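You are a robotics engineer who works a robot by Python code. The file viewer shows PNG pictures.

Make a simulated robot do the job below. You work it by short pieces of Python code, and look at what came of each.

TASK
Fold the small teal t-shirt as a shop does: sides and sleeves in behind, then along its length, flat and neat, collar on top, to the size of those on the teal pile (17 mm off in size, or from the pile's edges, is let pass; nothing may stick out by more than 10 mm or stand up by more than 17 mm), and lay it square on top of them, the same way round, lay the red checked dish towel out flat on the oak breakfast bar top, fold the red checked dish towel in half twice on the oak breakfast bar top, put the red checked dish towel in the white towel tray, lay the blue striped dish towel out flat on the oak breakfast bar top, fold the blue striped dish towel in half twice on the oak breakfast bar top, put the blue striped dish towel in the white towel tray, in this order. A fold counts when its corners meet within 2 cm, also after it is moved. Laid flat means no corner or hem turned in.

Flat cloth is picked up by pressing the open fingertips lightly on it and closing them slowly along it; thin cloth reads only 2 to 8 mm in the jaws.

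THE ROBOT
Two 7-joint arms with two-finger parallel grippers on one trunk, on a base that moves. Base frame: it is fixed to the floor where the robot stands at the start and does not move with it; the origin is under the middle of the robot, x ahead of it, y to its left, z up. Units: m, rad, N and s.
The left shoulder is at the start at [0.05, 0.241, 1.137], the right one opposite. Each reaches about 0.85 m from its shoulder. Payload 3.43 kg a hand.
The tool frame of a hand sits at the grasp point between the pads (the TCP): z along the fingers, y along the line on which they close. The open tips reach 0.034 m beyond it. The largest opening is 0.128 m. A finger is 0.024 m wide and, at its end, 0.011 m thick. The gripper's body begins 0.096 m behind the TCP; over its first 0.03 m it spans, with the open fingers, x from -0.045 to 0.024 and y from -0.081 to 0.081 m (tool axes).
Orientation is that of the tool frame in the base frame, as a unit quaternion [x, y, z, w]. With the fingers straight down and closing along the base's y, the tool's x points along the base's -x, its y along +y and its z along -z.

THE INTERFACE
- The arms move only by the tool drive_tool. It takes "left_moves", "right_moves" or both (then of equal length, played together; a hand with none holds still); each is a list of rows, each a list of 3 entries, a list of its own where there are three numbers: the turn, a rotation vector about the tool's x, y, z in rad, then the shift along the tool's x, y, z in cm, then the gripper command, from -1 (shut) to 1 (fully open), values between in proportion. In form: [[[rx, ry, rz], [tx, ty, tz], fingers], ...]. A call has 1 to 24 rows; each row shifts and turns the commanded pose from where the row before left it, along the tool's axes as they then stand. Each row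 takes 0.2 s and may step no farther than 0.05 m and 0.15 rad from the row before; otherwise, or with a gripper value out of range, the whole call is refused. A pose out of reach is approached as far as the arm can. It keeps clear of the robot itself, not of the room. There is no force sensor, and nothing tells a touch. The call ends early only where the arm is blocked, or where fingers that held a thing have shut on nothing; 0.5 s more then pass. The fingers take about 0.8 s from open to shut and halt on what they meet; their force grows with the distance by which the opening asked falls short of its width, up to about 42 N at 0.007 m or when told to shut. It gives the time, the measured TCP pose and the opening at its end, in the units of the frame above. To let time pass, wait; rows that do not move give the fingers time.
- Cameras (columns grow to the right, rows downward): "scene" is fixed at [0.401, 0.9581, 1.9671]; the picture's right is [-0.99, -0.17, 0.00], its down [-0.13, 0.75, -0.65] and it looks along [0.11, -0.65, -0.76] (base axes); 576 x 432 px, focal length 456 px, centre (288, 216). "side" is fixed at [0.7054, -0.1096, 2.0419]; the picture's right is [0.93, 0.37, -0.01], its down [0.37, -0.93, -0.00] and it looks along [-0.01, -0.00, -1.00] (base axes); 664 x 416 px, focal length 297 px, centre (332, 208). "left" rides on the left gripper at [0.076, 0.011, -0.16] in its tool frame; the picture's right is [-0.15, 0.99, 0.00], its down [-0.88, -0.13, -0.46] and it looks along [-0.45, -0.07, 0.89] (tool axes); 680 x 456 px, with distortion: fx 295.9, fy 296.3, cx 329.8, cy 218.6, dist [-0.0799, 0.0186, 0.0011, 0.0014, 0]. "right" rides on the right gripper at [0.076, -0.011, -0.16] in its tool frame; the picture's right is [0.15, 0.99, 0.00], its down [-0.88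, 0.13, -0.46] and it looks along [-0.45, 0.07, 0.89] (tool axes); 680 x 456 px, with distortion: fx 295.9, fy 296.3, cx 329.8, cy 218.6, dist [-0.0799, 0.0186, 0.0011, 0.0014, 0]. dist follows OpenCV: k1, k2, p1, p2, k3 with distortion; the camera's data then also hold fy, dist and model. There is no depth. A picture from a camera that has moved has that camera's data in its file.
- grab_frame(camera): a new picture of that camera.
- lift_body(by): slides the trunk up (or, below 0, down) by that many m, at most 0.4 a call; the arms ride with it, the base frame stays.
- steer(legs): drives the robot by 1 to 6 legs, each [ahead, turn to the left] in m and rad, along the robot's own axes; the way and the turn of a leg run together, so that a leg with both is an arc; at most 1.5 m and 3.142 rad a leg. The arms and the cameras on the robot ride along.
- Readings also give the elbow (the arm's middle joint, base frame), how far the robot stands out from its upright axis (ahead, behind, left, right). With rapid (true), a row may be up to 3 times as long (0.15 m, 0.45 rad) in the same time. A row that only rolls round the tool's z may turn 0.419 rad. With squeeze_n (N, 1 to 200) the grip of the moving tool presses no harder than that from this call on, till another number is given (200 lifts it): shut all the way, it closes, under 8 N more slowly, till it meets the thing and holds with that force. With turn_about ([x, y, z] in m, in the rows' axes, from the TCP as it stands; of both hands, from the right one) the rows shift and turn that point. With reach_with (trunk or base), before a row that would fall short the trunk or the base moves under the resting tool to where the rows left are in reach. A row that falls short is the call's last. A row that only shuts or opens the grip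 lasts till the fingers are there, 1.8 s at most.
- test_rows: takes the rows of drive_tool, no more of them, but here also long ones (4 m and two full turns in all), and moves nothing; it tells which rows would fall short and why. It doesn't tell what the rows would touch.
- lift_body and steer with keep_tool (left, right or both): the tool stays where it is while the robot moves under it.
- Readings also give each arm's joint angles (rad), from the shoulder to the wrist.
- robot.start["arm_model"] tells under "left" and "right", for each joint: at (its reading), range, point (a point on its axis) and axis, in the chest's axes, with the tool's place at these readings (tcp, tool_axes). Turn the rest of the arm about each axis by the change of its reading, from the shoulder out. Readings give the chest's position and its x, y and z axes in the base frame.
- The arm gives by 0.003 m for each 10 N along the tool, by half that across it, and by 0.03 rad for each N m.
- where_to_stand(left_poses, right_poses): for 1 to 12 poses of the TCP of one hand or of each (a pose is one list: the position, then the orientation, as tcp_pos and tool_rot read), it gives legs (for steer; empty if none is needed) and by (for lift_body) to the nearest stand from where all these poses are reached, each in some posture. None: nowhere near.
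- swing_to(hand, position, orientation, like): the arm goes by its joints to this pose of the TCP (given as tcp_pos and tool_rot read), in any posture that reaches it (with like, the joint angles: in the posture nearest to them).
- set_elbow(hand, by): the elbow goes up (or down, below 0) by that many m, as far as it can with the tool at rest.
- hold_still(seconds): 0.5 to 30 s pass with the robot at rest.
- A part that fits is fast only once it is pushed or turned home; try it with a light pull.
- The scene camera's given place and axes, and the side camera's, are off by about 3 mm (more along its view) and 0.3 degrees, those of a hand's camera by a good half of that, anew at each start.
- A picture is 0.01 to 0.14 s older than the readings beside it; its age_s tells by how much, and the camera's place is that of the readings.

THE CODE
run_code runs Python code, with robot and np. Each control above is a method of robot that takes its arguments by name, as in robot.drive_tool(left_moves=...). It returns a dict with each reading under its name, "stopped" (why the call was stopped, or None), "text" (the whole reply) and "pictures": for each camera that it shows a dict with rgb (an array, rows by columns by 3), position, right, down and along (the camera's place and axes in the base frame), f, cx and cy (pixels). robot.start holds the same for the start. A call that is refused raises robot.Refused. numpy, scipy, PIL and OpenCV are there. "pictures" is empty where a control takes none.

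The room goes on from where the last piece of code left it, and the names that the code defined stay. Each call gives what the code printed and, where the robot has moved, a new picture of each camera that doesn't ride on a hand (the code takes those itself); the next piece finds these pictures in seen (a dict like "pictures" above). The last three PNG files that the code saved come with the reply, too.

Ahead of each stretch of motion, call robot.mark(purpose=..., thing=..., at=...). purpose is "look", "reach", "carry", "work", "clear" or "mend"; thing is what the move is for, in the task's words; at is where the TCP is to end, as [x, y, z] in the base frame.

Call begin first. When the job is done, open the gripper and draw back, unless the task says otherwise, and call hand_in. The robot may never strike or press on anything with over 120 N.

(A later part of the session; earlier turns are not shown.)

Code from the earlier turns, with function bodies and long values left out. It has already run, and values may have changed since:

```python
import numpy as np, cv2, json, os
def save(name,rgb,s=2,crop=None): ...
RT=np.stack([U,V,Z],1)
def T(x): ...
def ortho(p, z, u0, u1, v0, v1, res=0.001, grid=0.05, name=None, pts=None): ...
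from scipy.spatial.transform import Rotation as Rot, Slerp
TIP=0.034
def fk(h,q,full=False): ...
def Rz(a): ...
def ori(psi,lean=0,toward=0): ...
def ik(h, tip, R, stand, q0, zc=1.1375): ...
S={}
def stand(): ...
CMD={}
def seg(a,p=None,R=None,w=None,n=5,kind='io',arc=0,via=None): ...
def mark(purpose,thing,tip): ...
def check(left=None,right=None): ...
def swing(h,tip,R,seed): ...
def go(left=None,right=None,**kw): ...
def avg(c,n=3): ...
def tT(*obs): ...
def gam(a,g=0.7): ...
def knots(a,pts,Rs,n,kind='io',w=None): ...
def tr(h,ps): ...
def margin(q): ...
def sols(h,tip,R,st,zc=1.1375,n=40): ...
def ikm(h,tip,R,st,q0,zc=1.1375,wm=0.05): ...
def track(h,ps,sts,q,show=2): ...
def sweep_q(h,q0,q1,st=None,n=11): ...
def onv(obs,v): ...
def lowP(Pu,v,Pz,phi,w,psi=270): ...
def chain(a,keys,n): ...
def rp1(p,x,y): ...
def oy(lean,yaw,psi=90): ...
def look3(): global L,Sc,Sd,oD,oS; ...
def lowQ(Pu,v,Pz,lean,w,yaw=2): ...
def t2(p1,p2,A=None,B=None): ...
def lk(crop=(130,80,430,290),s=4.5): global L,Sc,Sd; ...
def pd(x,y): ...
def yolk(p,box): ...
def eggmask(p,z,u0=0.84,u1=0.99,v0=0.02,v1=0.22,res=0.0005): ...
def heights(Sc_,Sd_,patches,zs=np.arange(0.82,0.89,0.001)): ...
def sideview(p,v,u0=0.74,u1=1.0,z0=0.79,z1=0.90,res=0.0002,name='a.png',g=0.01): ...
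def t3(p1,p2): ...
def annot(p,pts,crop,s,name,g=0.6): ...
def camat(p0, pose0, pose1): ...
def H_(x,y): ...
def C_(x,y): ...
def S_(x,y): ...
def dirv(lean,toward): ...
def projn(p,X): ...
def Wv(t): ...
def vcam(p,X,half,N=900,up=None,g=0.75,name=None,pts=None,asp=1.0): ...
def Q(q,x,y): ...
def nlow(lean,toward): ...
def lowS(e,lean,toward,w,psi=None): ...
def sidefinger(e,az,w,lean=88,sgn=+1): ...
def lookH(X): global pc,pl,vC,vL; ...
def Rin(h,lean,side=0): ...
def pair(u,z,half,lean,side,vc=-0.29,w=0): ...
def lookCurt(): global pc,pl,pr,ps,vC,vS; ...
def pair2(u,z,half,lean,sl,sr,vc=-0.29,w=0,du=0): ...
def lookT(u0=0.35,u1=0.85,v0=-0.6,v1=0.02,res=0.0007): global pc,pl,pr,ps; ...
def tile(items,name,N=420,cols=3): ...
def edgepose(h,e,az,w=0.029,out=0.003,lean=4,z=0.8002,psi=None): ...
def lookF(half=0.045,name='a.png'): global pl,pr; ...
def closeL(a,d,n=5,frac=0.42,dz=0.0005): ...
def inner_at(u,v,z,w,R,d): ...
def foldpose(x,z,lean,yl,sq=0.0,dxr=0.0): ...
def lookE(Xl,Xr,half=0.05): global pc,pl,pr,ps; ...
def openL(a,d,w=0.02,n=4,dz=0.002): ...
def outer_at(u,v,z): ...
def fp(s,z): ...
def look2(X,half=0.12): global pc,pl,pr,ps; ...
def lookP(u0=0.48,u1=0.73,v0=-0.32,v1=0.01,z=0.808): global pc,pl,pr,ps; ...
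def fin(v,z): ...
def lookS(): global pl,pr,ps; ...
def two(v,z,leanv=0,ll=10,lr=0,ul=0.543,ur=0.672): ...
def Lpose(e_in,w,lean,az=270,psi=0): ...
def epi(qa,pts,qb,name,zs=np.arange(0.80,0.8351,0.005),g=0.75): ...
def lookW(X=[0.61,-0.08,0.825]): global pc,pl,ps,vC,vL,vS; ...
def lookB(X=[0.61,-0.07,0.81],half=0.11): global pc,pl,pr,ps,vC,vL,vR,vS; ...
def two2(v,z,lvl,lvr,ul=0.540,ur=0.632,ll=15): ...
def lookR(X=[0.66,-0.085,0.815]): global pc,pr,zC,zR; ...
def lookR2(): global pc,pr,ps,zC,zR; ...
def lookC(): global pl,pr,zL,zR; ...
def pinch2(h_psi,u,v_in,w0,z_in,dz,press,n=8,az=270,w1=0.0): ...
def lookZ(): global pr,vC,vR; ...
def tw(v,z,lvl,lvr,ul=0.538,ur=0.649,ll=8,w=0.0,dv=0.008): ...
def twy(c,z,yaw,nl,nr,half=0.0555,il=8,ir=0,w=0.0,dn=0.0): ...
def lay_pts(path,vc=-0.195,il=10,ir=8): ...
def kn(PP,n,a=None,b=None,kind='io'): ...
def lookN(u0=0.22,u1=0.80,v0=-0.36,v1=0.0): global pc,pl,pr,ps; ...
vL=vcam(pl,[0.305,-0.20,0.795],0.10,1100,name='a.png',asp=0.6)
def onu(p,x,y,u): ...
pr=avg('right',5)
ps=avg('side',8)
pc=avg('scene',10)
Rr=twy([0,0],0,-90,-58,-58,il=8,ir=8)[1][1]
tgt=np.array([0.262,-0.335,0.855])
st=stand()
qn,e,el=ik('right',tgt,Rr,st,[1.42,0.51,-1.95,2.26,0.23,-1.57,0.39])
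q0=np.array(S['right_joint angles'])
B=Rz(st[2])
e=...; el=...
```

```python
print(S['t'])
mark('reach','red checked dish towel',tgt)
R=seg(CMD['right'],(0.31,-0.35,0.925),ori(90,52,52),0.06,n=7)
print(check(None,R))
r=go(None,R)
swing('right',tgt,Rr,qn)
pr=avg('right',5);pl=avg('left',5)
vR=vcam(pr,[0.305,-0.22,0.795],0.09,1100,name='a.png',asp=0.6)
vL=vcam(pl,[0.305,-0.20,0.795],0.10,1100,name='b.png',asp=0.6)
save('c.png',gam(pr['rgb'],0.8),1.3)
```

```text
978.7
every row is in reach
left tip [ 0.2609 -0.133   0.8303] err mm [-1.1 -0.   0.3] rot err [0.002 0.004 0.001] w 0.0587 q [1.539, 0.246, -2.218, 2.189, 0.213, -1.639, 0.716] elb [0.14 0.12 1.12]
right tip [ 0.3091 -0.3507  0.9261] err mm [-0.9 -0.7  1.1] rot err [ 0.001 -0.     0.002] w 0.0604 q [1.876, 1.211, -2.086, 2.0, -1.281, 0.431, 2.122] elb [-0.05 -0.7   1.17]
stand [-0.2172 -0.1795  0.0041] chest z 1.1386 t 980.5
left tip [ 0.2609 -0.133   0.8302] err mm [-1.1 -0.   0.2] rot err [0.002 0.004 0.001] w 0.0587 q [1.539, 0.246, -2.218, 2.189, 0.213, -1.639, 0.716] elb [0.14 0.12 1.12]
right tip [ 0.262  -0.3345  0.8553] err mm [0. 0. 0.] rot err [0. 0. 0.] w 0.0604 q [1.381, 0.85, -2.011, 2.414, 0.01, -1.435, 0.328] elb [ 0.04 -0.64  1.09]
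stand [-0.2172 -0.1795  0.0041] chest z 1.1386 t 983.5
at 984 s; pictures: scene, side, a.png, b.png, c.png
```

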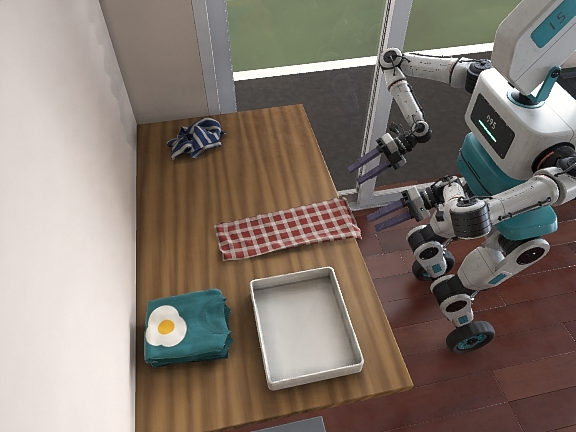

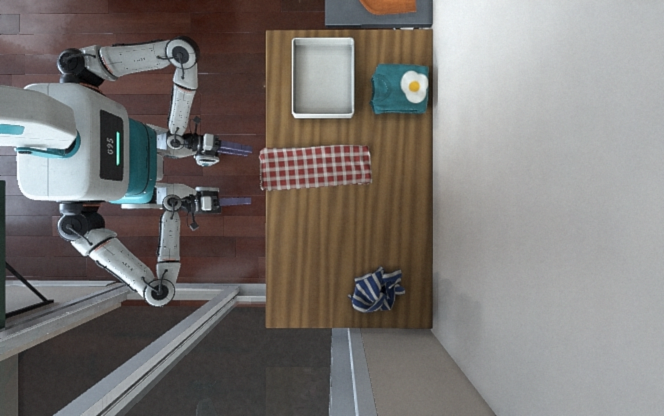

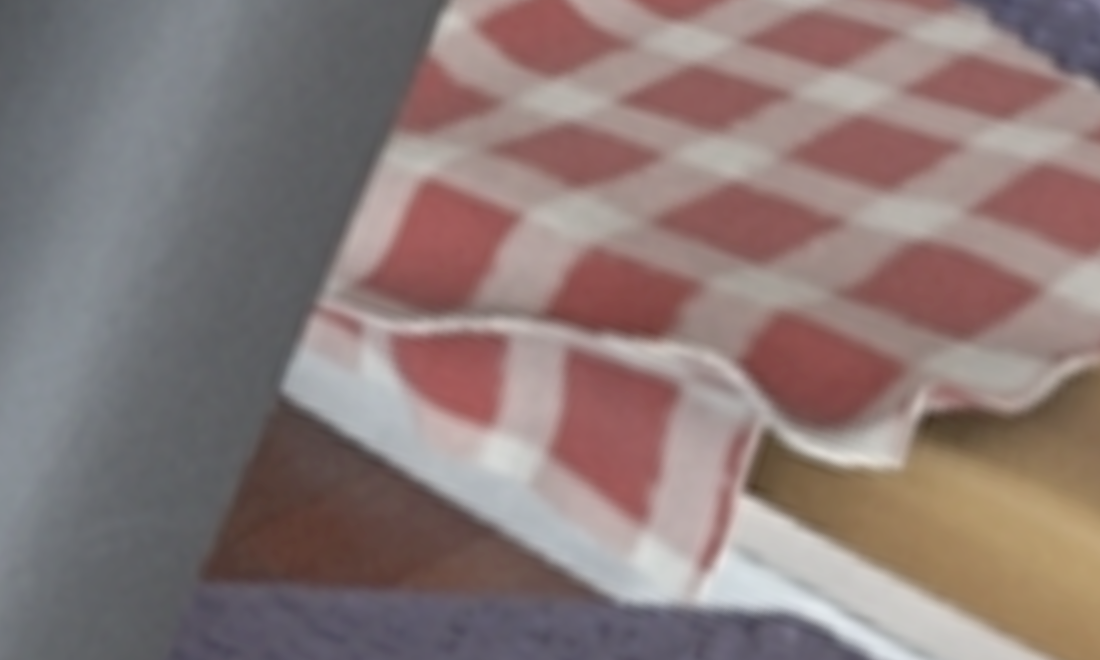

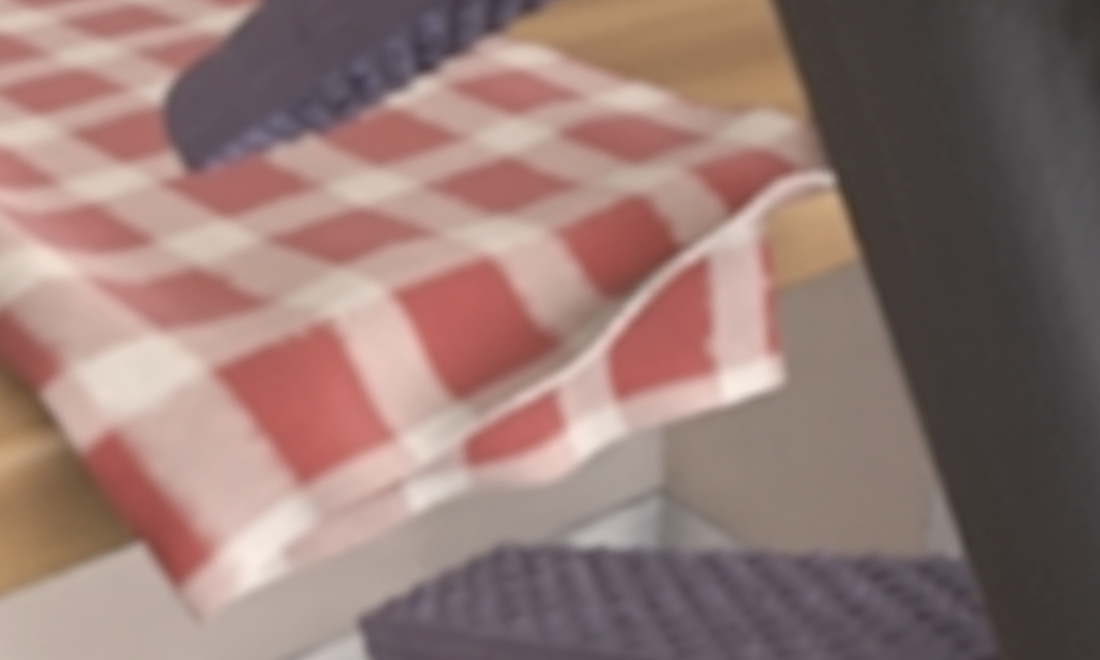

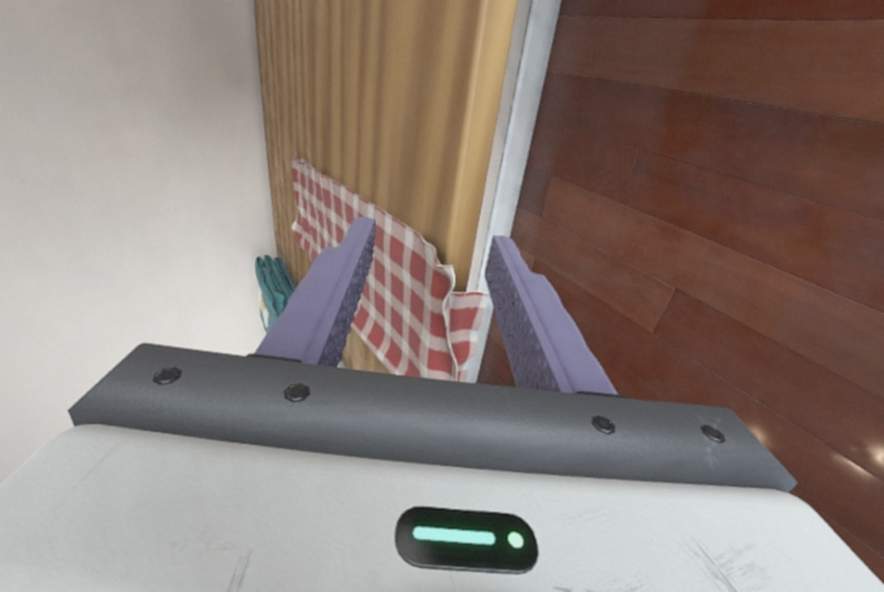

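```python
print('c4',tT(Q(vR,697,597),Q(vL,783,382)))
print('c4 stripe2',tT(Q(vR,505,470),Q(vL,598,440)))
print('c4 stripe1 inner',tT(Q(vR,645,525),Q(vL,718,375)))
print('top stripe11 x2',tT(Q(vR,580,218),Q(vL,500,235)))
print('top stripe11 x1',tT(Q(vR,765,287),Q(vL,640,178)))
for x,y in ((902,465),(830,462),(760,405),(700,355),(600,338),(500,320),(400,325)):
    print((x,y),[onu(vR,x,y,u).round(3).tolist() for u in (0.292,0.30)])
for x,y in ((810,178),(745,215),(660,275),(600,340),(540,382),(470,420)):
    print((x,y),[onu(vL,x,y,u).round(3).tolist() for u in (0.292,0.30)])
```

```text
c4 (array([ 0.3006, -0.2584,  0.7647]), [0.0006, 0.0006])
c4 stripe2 (array([ 0.3034, -0.2116,  0.7659]), [0.0018, 0.0018])
c4 stripe1 inner (array([ 0.3045, -0.2435,  0.7695]), [0.0011, 0.0011])
top stripe11 x2 (array([ 0.3268, -0.2053,  0.8035]), [0.001, 0.001])
top stripe11 x1 (array([ 0.3308, -0.2438,  0.8038]), [0.0011, 0.0011])
(902, 465) [[0.292, -0.3, 0.813], [0.3, -0.294, 0.807]]
(830, 462) [[0.292, -0.288, 0.808], [0.3, -0.282, 0.802]]
(760, 405) [[0.292, -0.275, 0.812], [0.3, -0.269, 0.805]]
(700, 355) [[0.292, -0.264, 0.815], [0.3, -0.257, 0.808]]
(600, 338) [[0.292, -0.244, 0.809], [0.3, -0.236, 0.802]]
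(500, 320) [[0.292, -0.222, 0.803], [0.3, -0.213, 0.796]]
(400, 325) [[0.292, -0.197, 0.792], [0.3, -0.187, 0.784]]
(810, 178) [[0.292, -0.251, 0.816], [0.3, -0.26, 0.811]]
(745, 215) [[0.292, -0.235, 0.813], [0.3, -0.243, 0.808]]
(660, 275) [[0.292, -0.215, 0.807], [0.3, -0.222, 0.802]]
(600, 340) [[0.292, -0.201, 0.798], [0.3, -0.208, 0.793]]
(540, 382) [[0.292, -0.188, 0.794], [0.3, -0.194, 0.789]]
(470, 420) [[0.292, -0.173, 0.792], [0.3, -0.178, 0.786]]
at 984 s; pictures: none, as the robot has not moved
```

```python
def lowE(e,R,w):
    y=R[:,1]*np.sign(R[2,1]); return (np.array(e,float)+y*w/2,R,w)
def Rh(h,ln,inn=8): return twy([0,0],0,-90,-ln,-ln,il=inn,ir=inn)[0 if h=='left' else 1][1]
def kn1(h,PP,n,a=None,kind='io'):
    return knots(a or CMD[h],[p[0] for p in PP],[p[1] for p in PP],n,kind=kind,w=[p[2] for p in PP])
def lookO(Xl=[0.305,-0.20,0.795],Xr=[0.305,-0.23,0.795],half=0.10):
    global pr,pl,ps,vR,vL
    pr=avg('right',4);pl=avg('left',4);ps=avg('side',5)
    vR=vcam(pr,Xr,half,1000,name='a.png',asp=0.6)
    vL=vcam(pl,Xl,half,1000,name='b.png',asp=0.6)
    ortho(ps,0.802,0.22,0.82,-0.35,-0.03,res=0.0006,name='c.png')
mark('mend','red checked dish towel',(0.311,-0.222,0.803))
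Rl=Rh('left',60,12)
L=kn1('left',[lowE((0.268,-0.20,0.788),Rl,0.05),lowE((0.300,-0.222,0.784),Rl,0.042)],8)
print(check(L,None))
r=go(L,None)
lookO()
```

```text
every row is in reach
left tip [ 0.3097 -0.2212  0.8025] err mm [-0.9 -0.5  0.4] rot err [-0.001 -0.001  0.003] w 0.0418 q [1.456, 0.038, -2.143, 1.817, 0.26, -1.47, 0.668] elb [0.14 0.06 1.09]
right tip [ 0.2618 -0.3345  0.8553] err mm [-0.2 -0.   0.1] rot err [ 0.002 -0.002 -0.001] w 0.0604 q [1.382, 0.85, -2.009, 2.417, 0.009, -1.436, 0.33] elb [ 0.04 -0.64  1.09]
stand [-0.2172 -0.1795  0.0041] chest z 1.1378 t 985.5
at 985 s; pictures: scene, side, a.png, b.png, c.png
```

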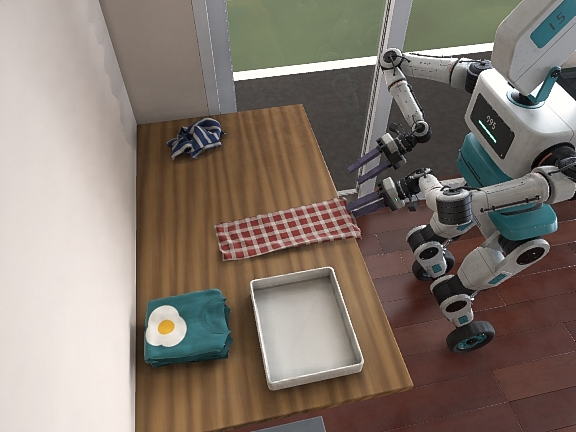

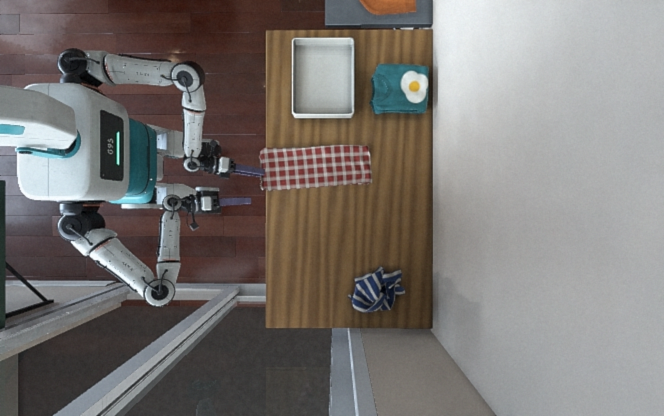

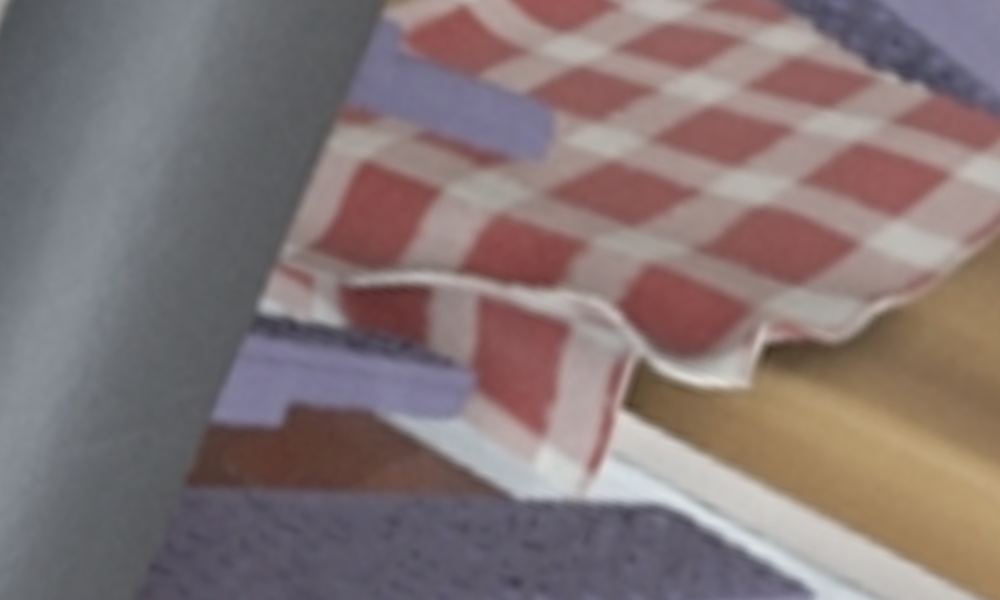

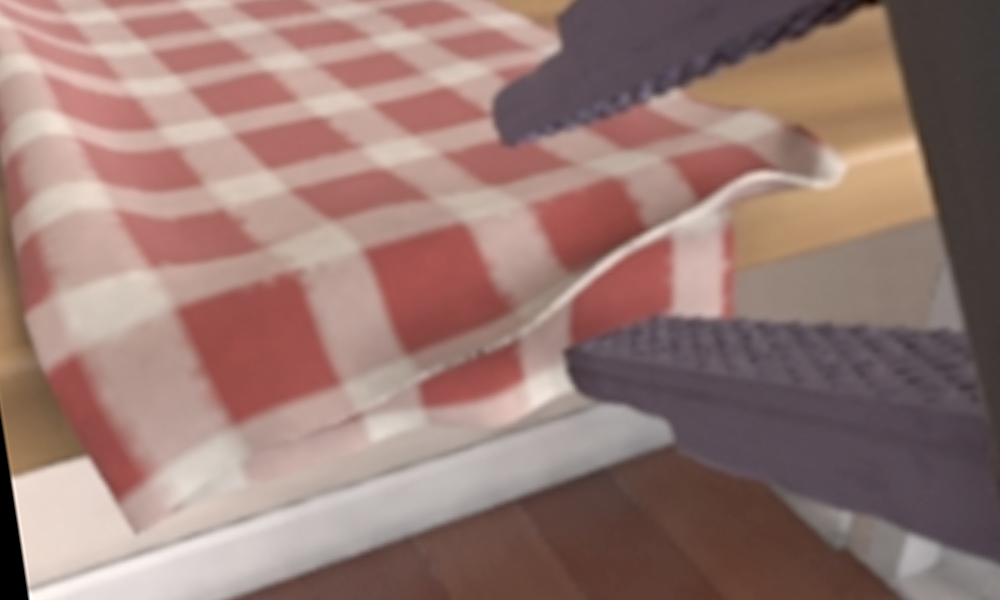

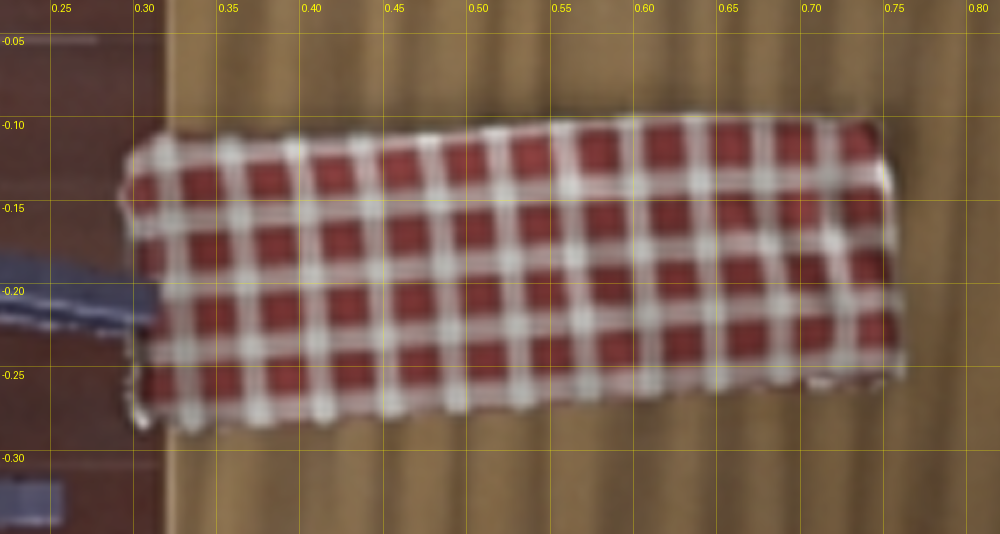

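```python
L=kn1('left',[lowE((0.304,-0.222,0.797),Rl,0.026),lowE((0.311,-0.222,0.805),Rl,0.008),lowE((0.3115,-0.222,0.806),Rl,0.0)],6)
L+=[L[-1]]
r=go(L,None); print(r['left_gripper_width'])
if r['left_gripper_width']>0.0012:
    L=kn1('left',[lowE((0.307,-0.212,0.828),Rl,0.0),lowE((0.302,-0.189,0.83),Rl,0.0)],7)
    r=go(L,None)
lookO()
```

```text
left tip [ 0.3107 -0.2218  0.8066] err mm [-0.8  0.2  0.6] rot err [-0.001  0.001  0.001] w 0.0021 q [1.461, 0.044, -2.135, 1.82, 0.267, -1.468, 0.658] elb [0.14 0.06 1.09]
right tip [ 0.2618 -0.3345  0.8553] err mm [-0.2 -0.   0.1] rot err [ 0.002 -0.002 -0.001] w 0.0604 q [1.382, 0.85, -2.009, 2.417, 0.009, -1.436, 0.33] elb [ 0.04 -0.64  1.09]
stand [-0.2172 -0.1795  0.0041] chest z 1.1378 t 986.9
0.0021
left tip [ 0.3013 -0.1894  0.8302] err mm [-0.7 -0.4  0.2] rot err [-0.001  0.001  0.001] w 0.0021 q [1.534, 0.141, -2.142, 1.979, 0.274, -1.501, 0.672] elb [0.14 0.09 1.12]
right tip [ 0.2618 -0.3345  0.8554] err mm [-0.2 -0.   0.2] rot err [ 0.002 -0.002 -0.001] w 0.0604 q [1.382, 0.85, -2.009, 2.417, 0.01, -1.436, 0.33] elb [ 0.04 -0.64  1.09]
stand [-0.2172 -0.1795  0.0041] chest z 1.1376 t 988.8
at 989 s; pictures: scene, side, a.png, b.png, c.png
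```

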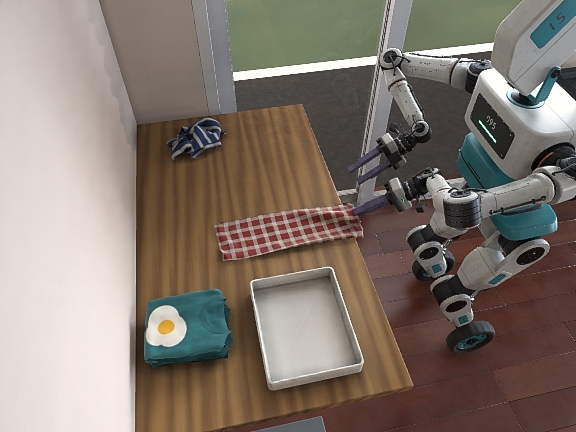

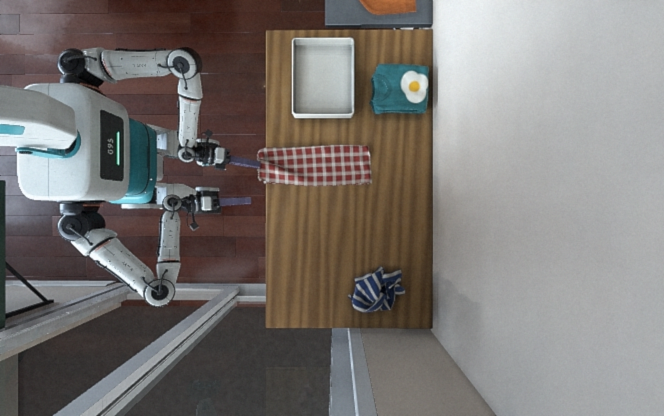

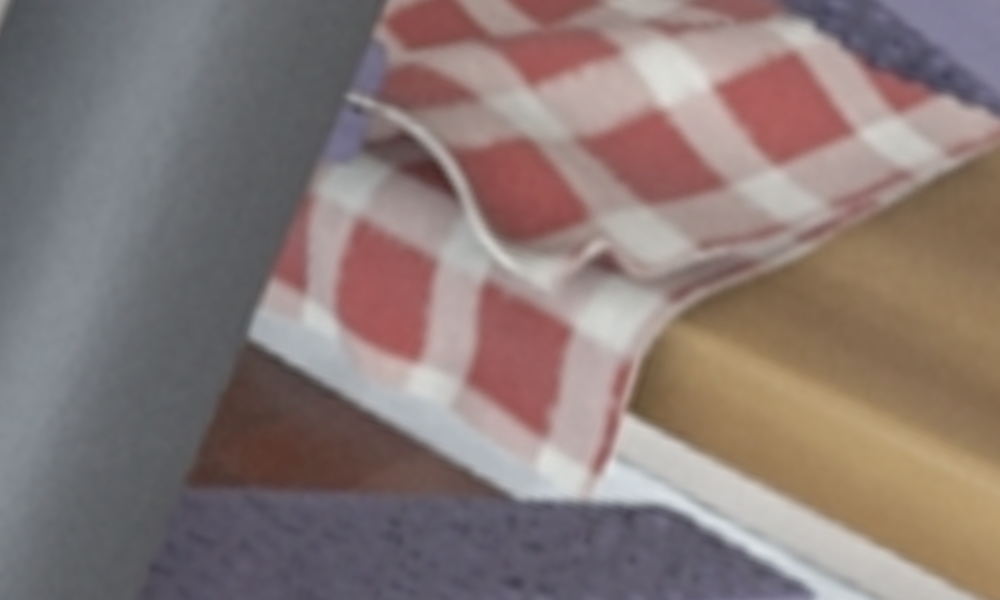

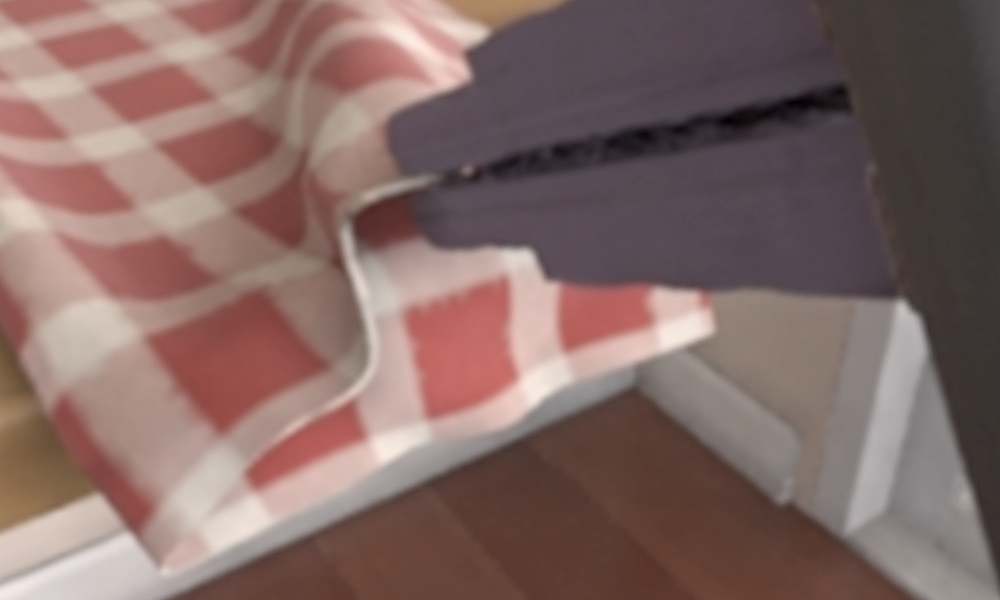

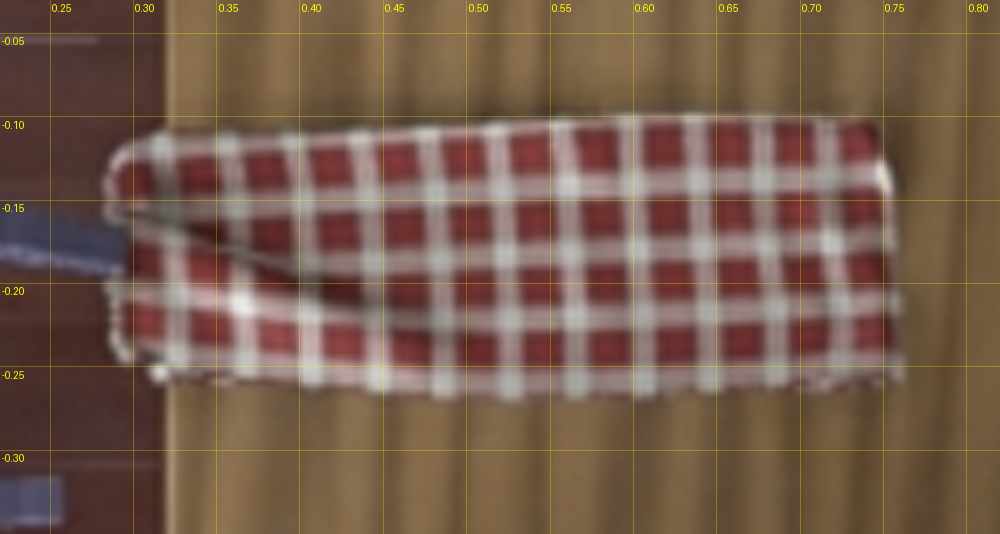

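```python
Rl=Rh('left',62,28)
L=kn1('left',[lowE((0.286,-0.19,0.812),Rl,0.0)],6)
print(check(L,None))
r=go(L,None)
lookO()
```

```text
every row is in reach
left tip [ 0.285  -0.1901  0.8122] err mm [-1.  -0.1  0.2] rot err [ 0.003  0.001 -0.005] w 0.0021 q [1.473, 0.229, -2.22, 2.04, 0.03, -1.428, 0.801] elb [0.13 0.12 1.1 ]
right tip [ 0.2617 -0.3346  0.8553] err mm [-0.2 -0.1  0.1] rot err [ 0.002 -0.002 -0.001] w 0.0604 q [1.382, 0.85, -2.009, 2.417, 0.01, -1.436, 0.33] elb [ 0.04 -0.64  1.09]
stand [-0.2172 -0.1795  0.0041] chest z 1.1376 t 990.4
at 990 s; pictures: scene, side, a.png, b.png, c.png
```

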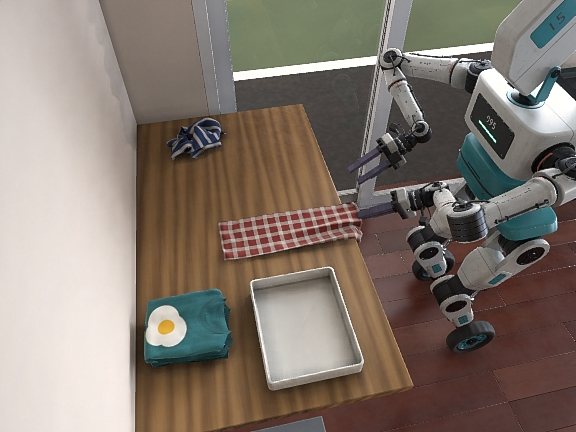

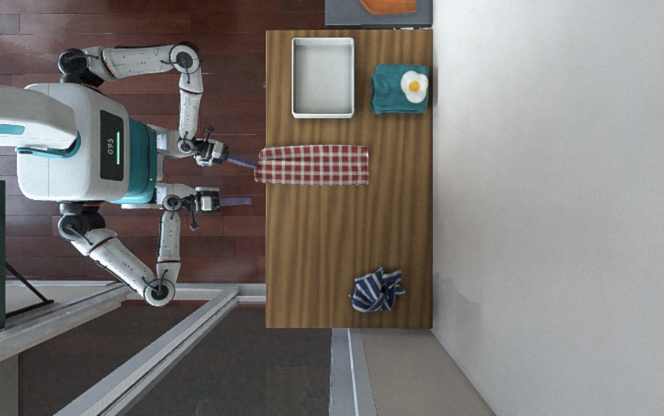

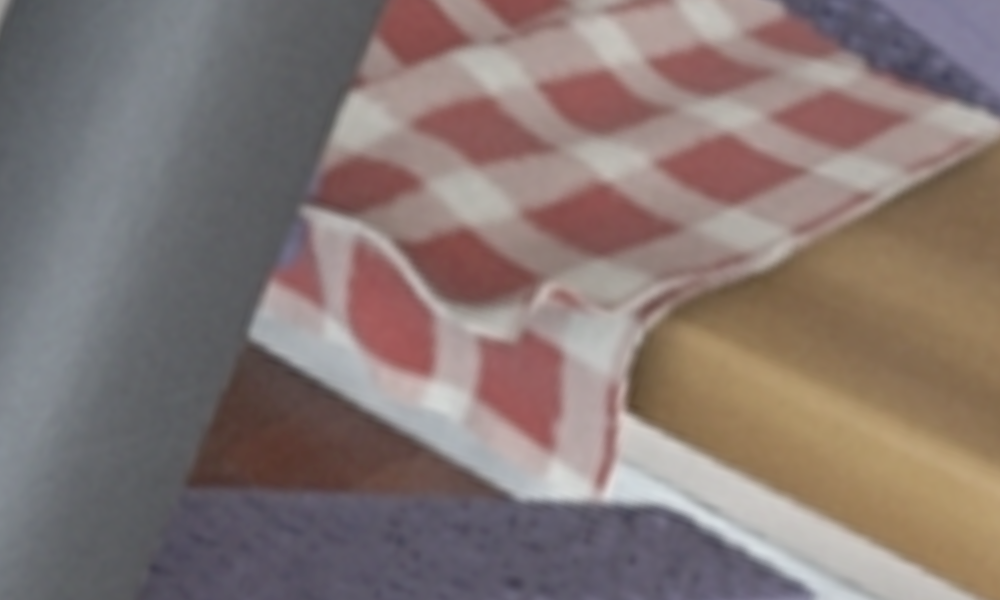

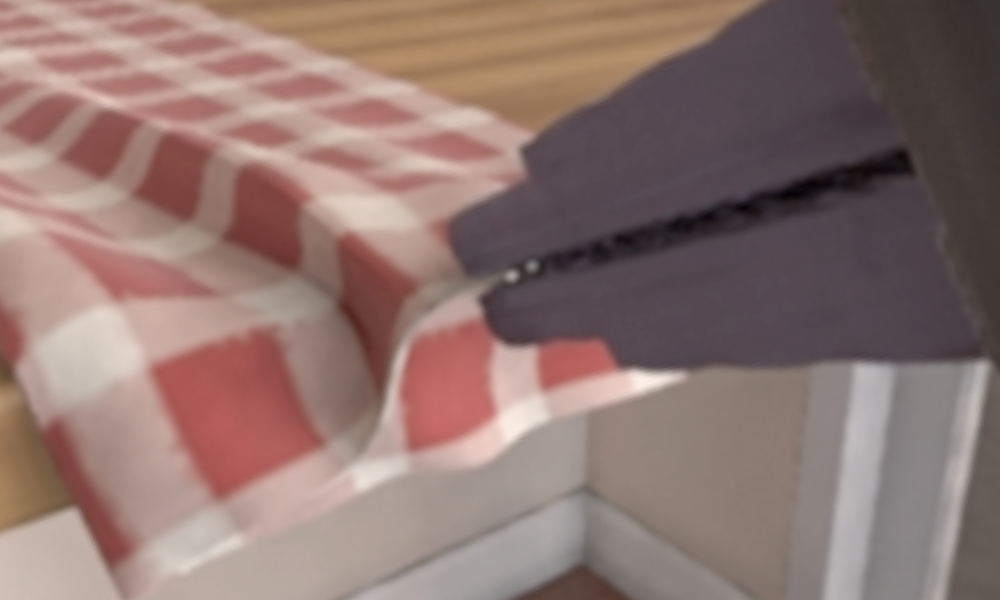

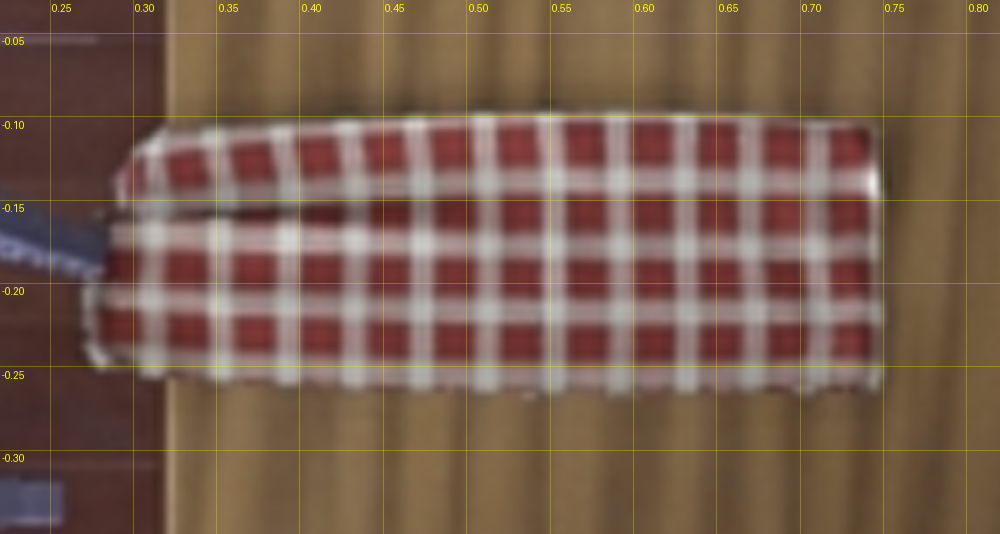

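```python
def Rh2(h,ln,off):
    B=ori(270,off,270) if h=='left' else ori(90,off,90)
    return Rot.from_rotvec(np.array([0,-1,0])*np.radians(ln)).as_matrix()@B
print(Rh2('right',80,14).round(2))
mark('reach','red checked dish towel',(0.306,-0.237,0.802))
Rr=Rh2('right',80,15)
R=kn1('right',[lowE((0.245,-0.29,0.775),Rh2('right',70,12),0.075),lowE((0.272,-0.25,0.749),Rr,0.08),lowE((0.313,-0.237,0.750),Rr,0.078)],11)
print(check(None,R))
r=go(None,R)
lookO()
```

```text
[[ 0.24 -0.17  0.96]
 [-0.97  0.    0.24]
 [-0.04 -0.98 -0.17]]
every row is in reach
left tip [ 0.2851 -0.19    0.8122] err mm [-0.9 -0.   0.2] rot err [ 0.005  0.001 -0.002] w 0.0021 q [1.471, 0.229, -2.22, 2.039, 0.03, -1.428, 0.801] elb [0.13 0.12 1.1 ]
right tip [ 0.3196 -0.2377  0.7873] err mm [-0.1 -0.7 -1.1] rot err [-0.005  0.     0.001] w 0.0785 q [1.1, 0.508, -2.131, 1.852, -0.66, -1.351, 0.572] elb [ 0.08 -0.56  1.  ]
stand [-0.2172 -0.1795  0.0041] chest z 1.1381 t 993.8
at 994 s; pictures: scene, side, a.png, b.png, c.png
```

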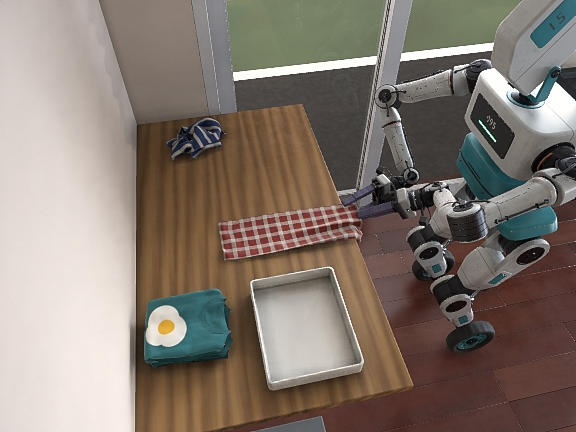

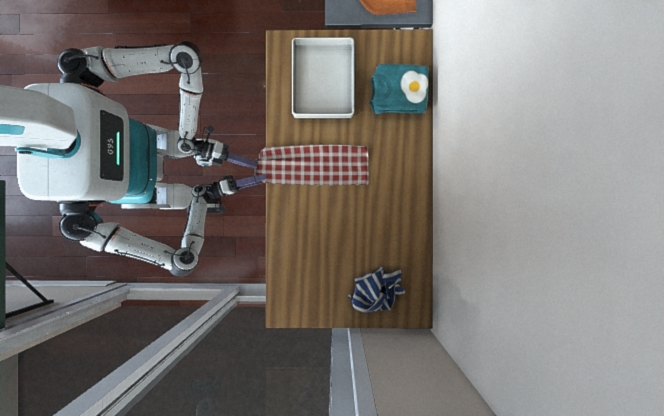

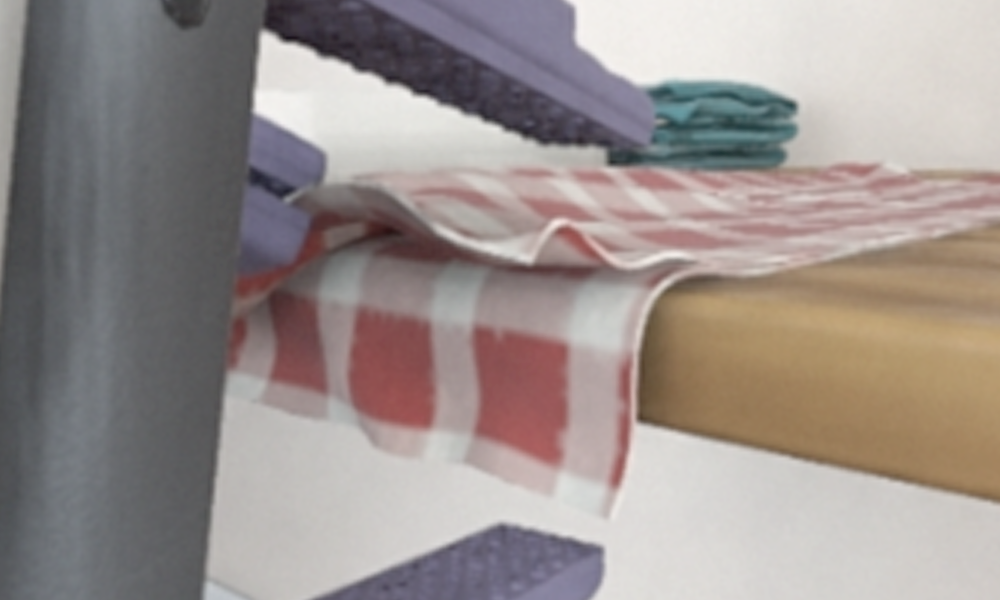

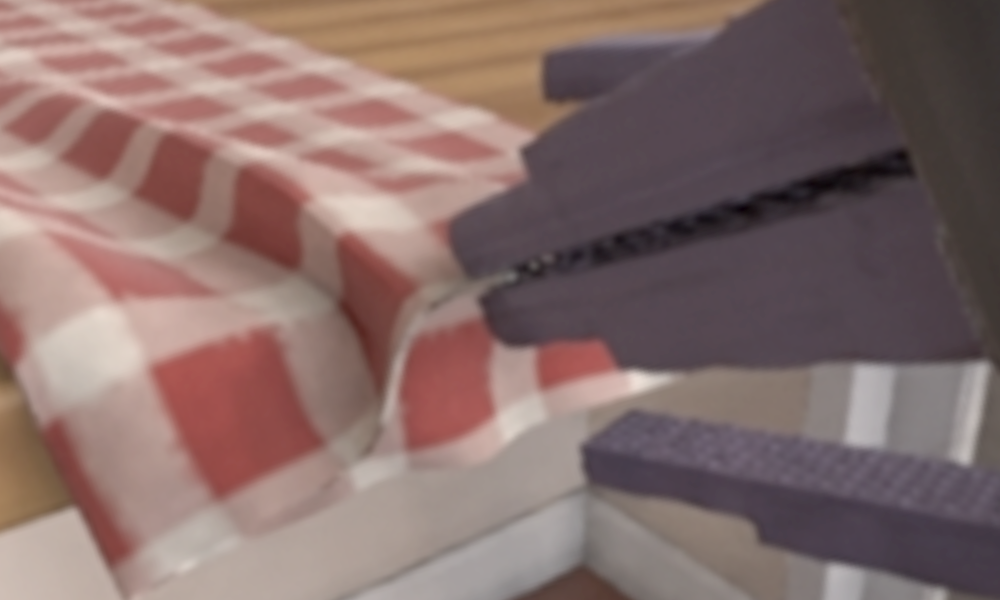

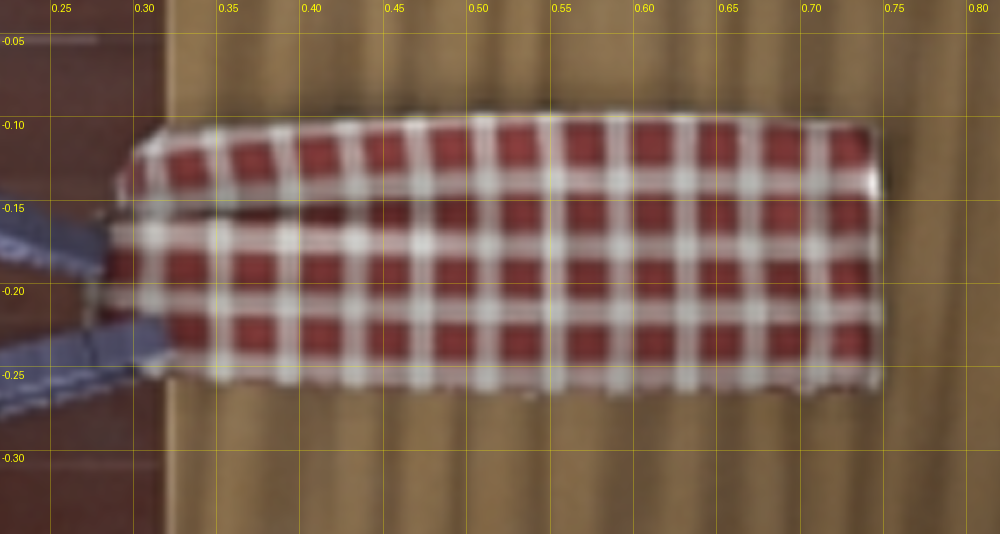

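```python
v_=-0.235
R=kn1('right',[lowE((0.317,v_,0.757),Rr,0.074),lowE((0.309,v_,0.765),Rr,0.066),lowE((0.298,v_,0.775),Rr,0.055),lowE((0.293,v_,0.788),Rr,0.04),lowE((0.303,v_,0.799),Rr,0.026)],11)
r=go(None,R)
lookO(Xr=[0.30,-0.24,0.80],half=0.08)
```

```text
left tip [ 0.2851 -0.19    0.8123] err mm [-0.9 -0.   0.3] rot err [ 0.005  0.001 -0.002] w 0.0021 q [1.471, 0.229, -2.22, 2.04, 0.03, -1.428, 0.799] elb [0.13 0.12 1.1 ]
right tip [ 0.3046 -0.2356  0.8109] err mm [-0.6 -0.6 -0.9] rot err [-0.002 -0.006  0.003] w 0.0264 q [1.122, 0.532, -2.128, 1.958, -0.644, -1.405, 0.518] elb [ 0.08 -0.56  1.01]
stand [-0.2172 -0.1795  0.0041] chest z 1.1378 t 996.5
at 996 s; pictures: scene, side, a.png, b.png, c.png
```

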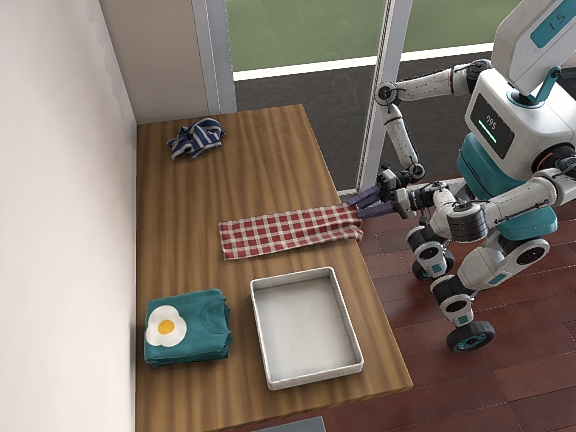

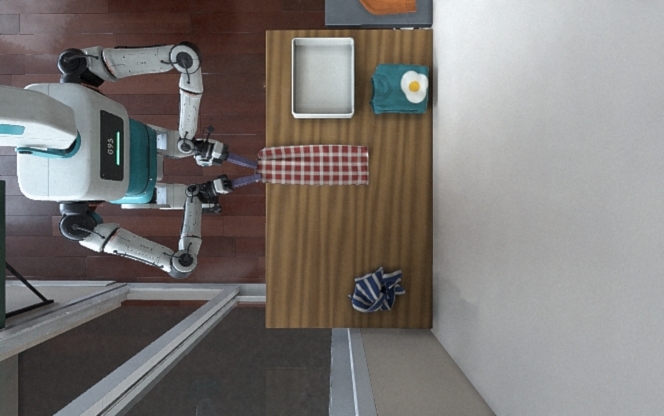

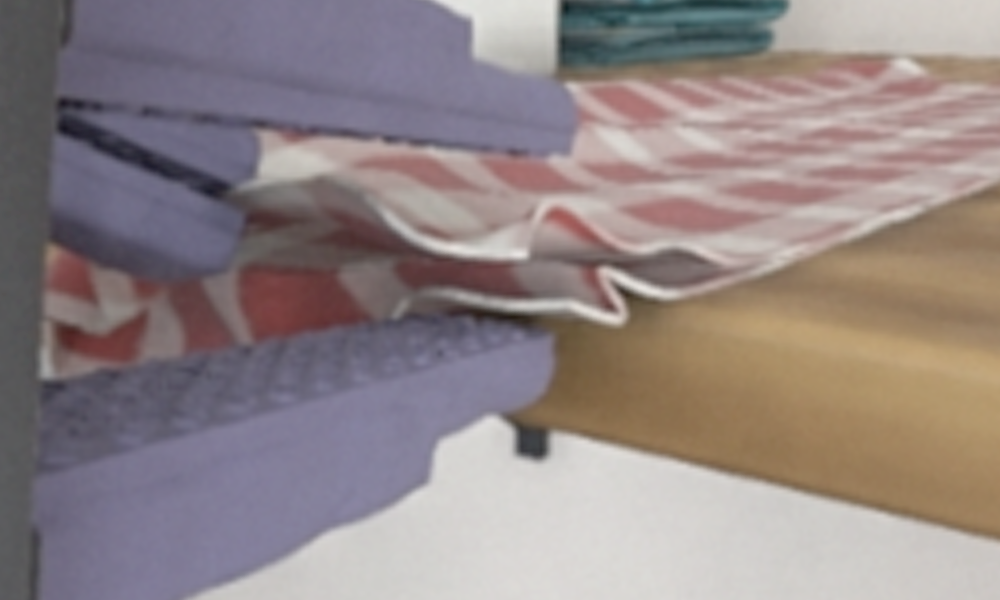

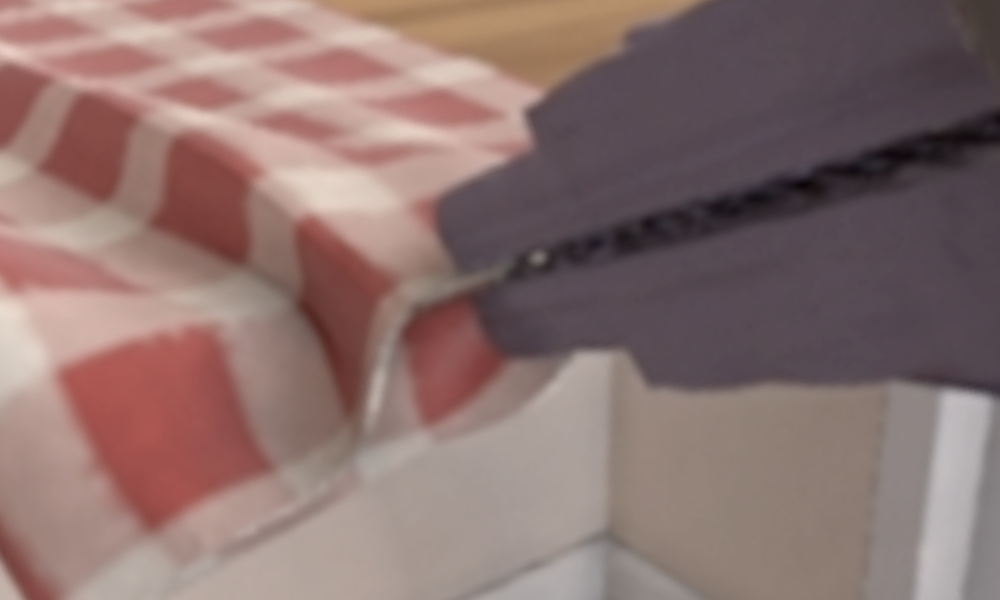

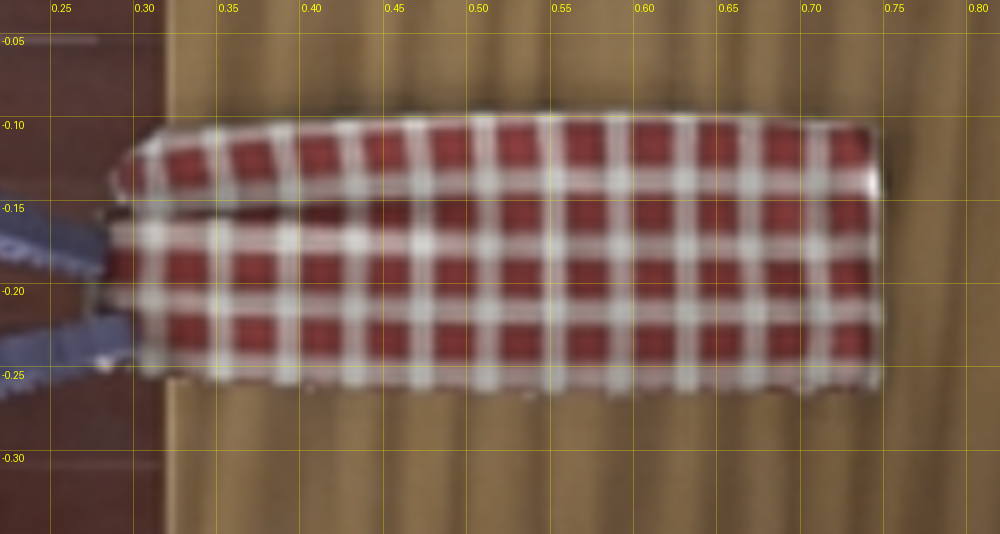

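```python
L=kn1('left',[lowE((0.288,-0.193,0.809),Rl,0.0)],3)
R=kn1('right',[lowE((0.305,v_,0.803),Rr,0.018)],3)
R+=kn1('right',[lowE((0.305,v_,0.806),Rr,0.0)],4,a=R[-1]);R+=[R[-1]]
r=go(L,R)
lookO(Xr=[0.30,-0.24,0.80],half=0.08)
```

```text
left tip [ 0.2869 -0.1924  0.8087] err mm [-1.1  0.6 -0.3] rot err [ 0.007  0.003 -0.002] w 0.0021 q [1.464, 0.222, -2.218, 2.021, 0.03, -1.421, 0.799] elb [0.13 0.11 1.09]
right tip [ 0.3053 -0.2356  0.8058] err mm [ 0.3 -0.6 -0.2] rot err [-0.001 -0.007  0.002] w 0.0042 q [1.11, 0.527, -2.128, 1.939, -0.656, -1.4, 0.529] elb [ 0.07 -0.56  1.01]
stand [-0.2172 -0.1795  0.0041] chest z 1.1378 t 998.1
at 998 s; pictures: scene, side, a.png, b.png, c.png
```

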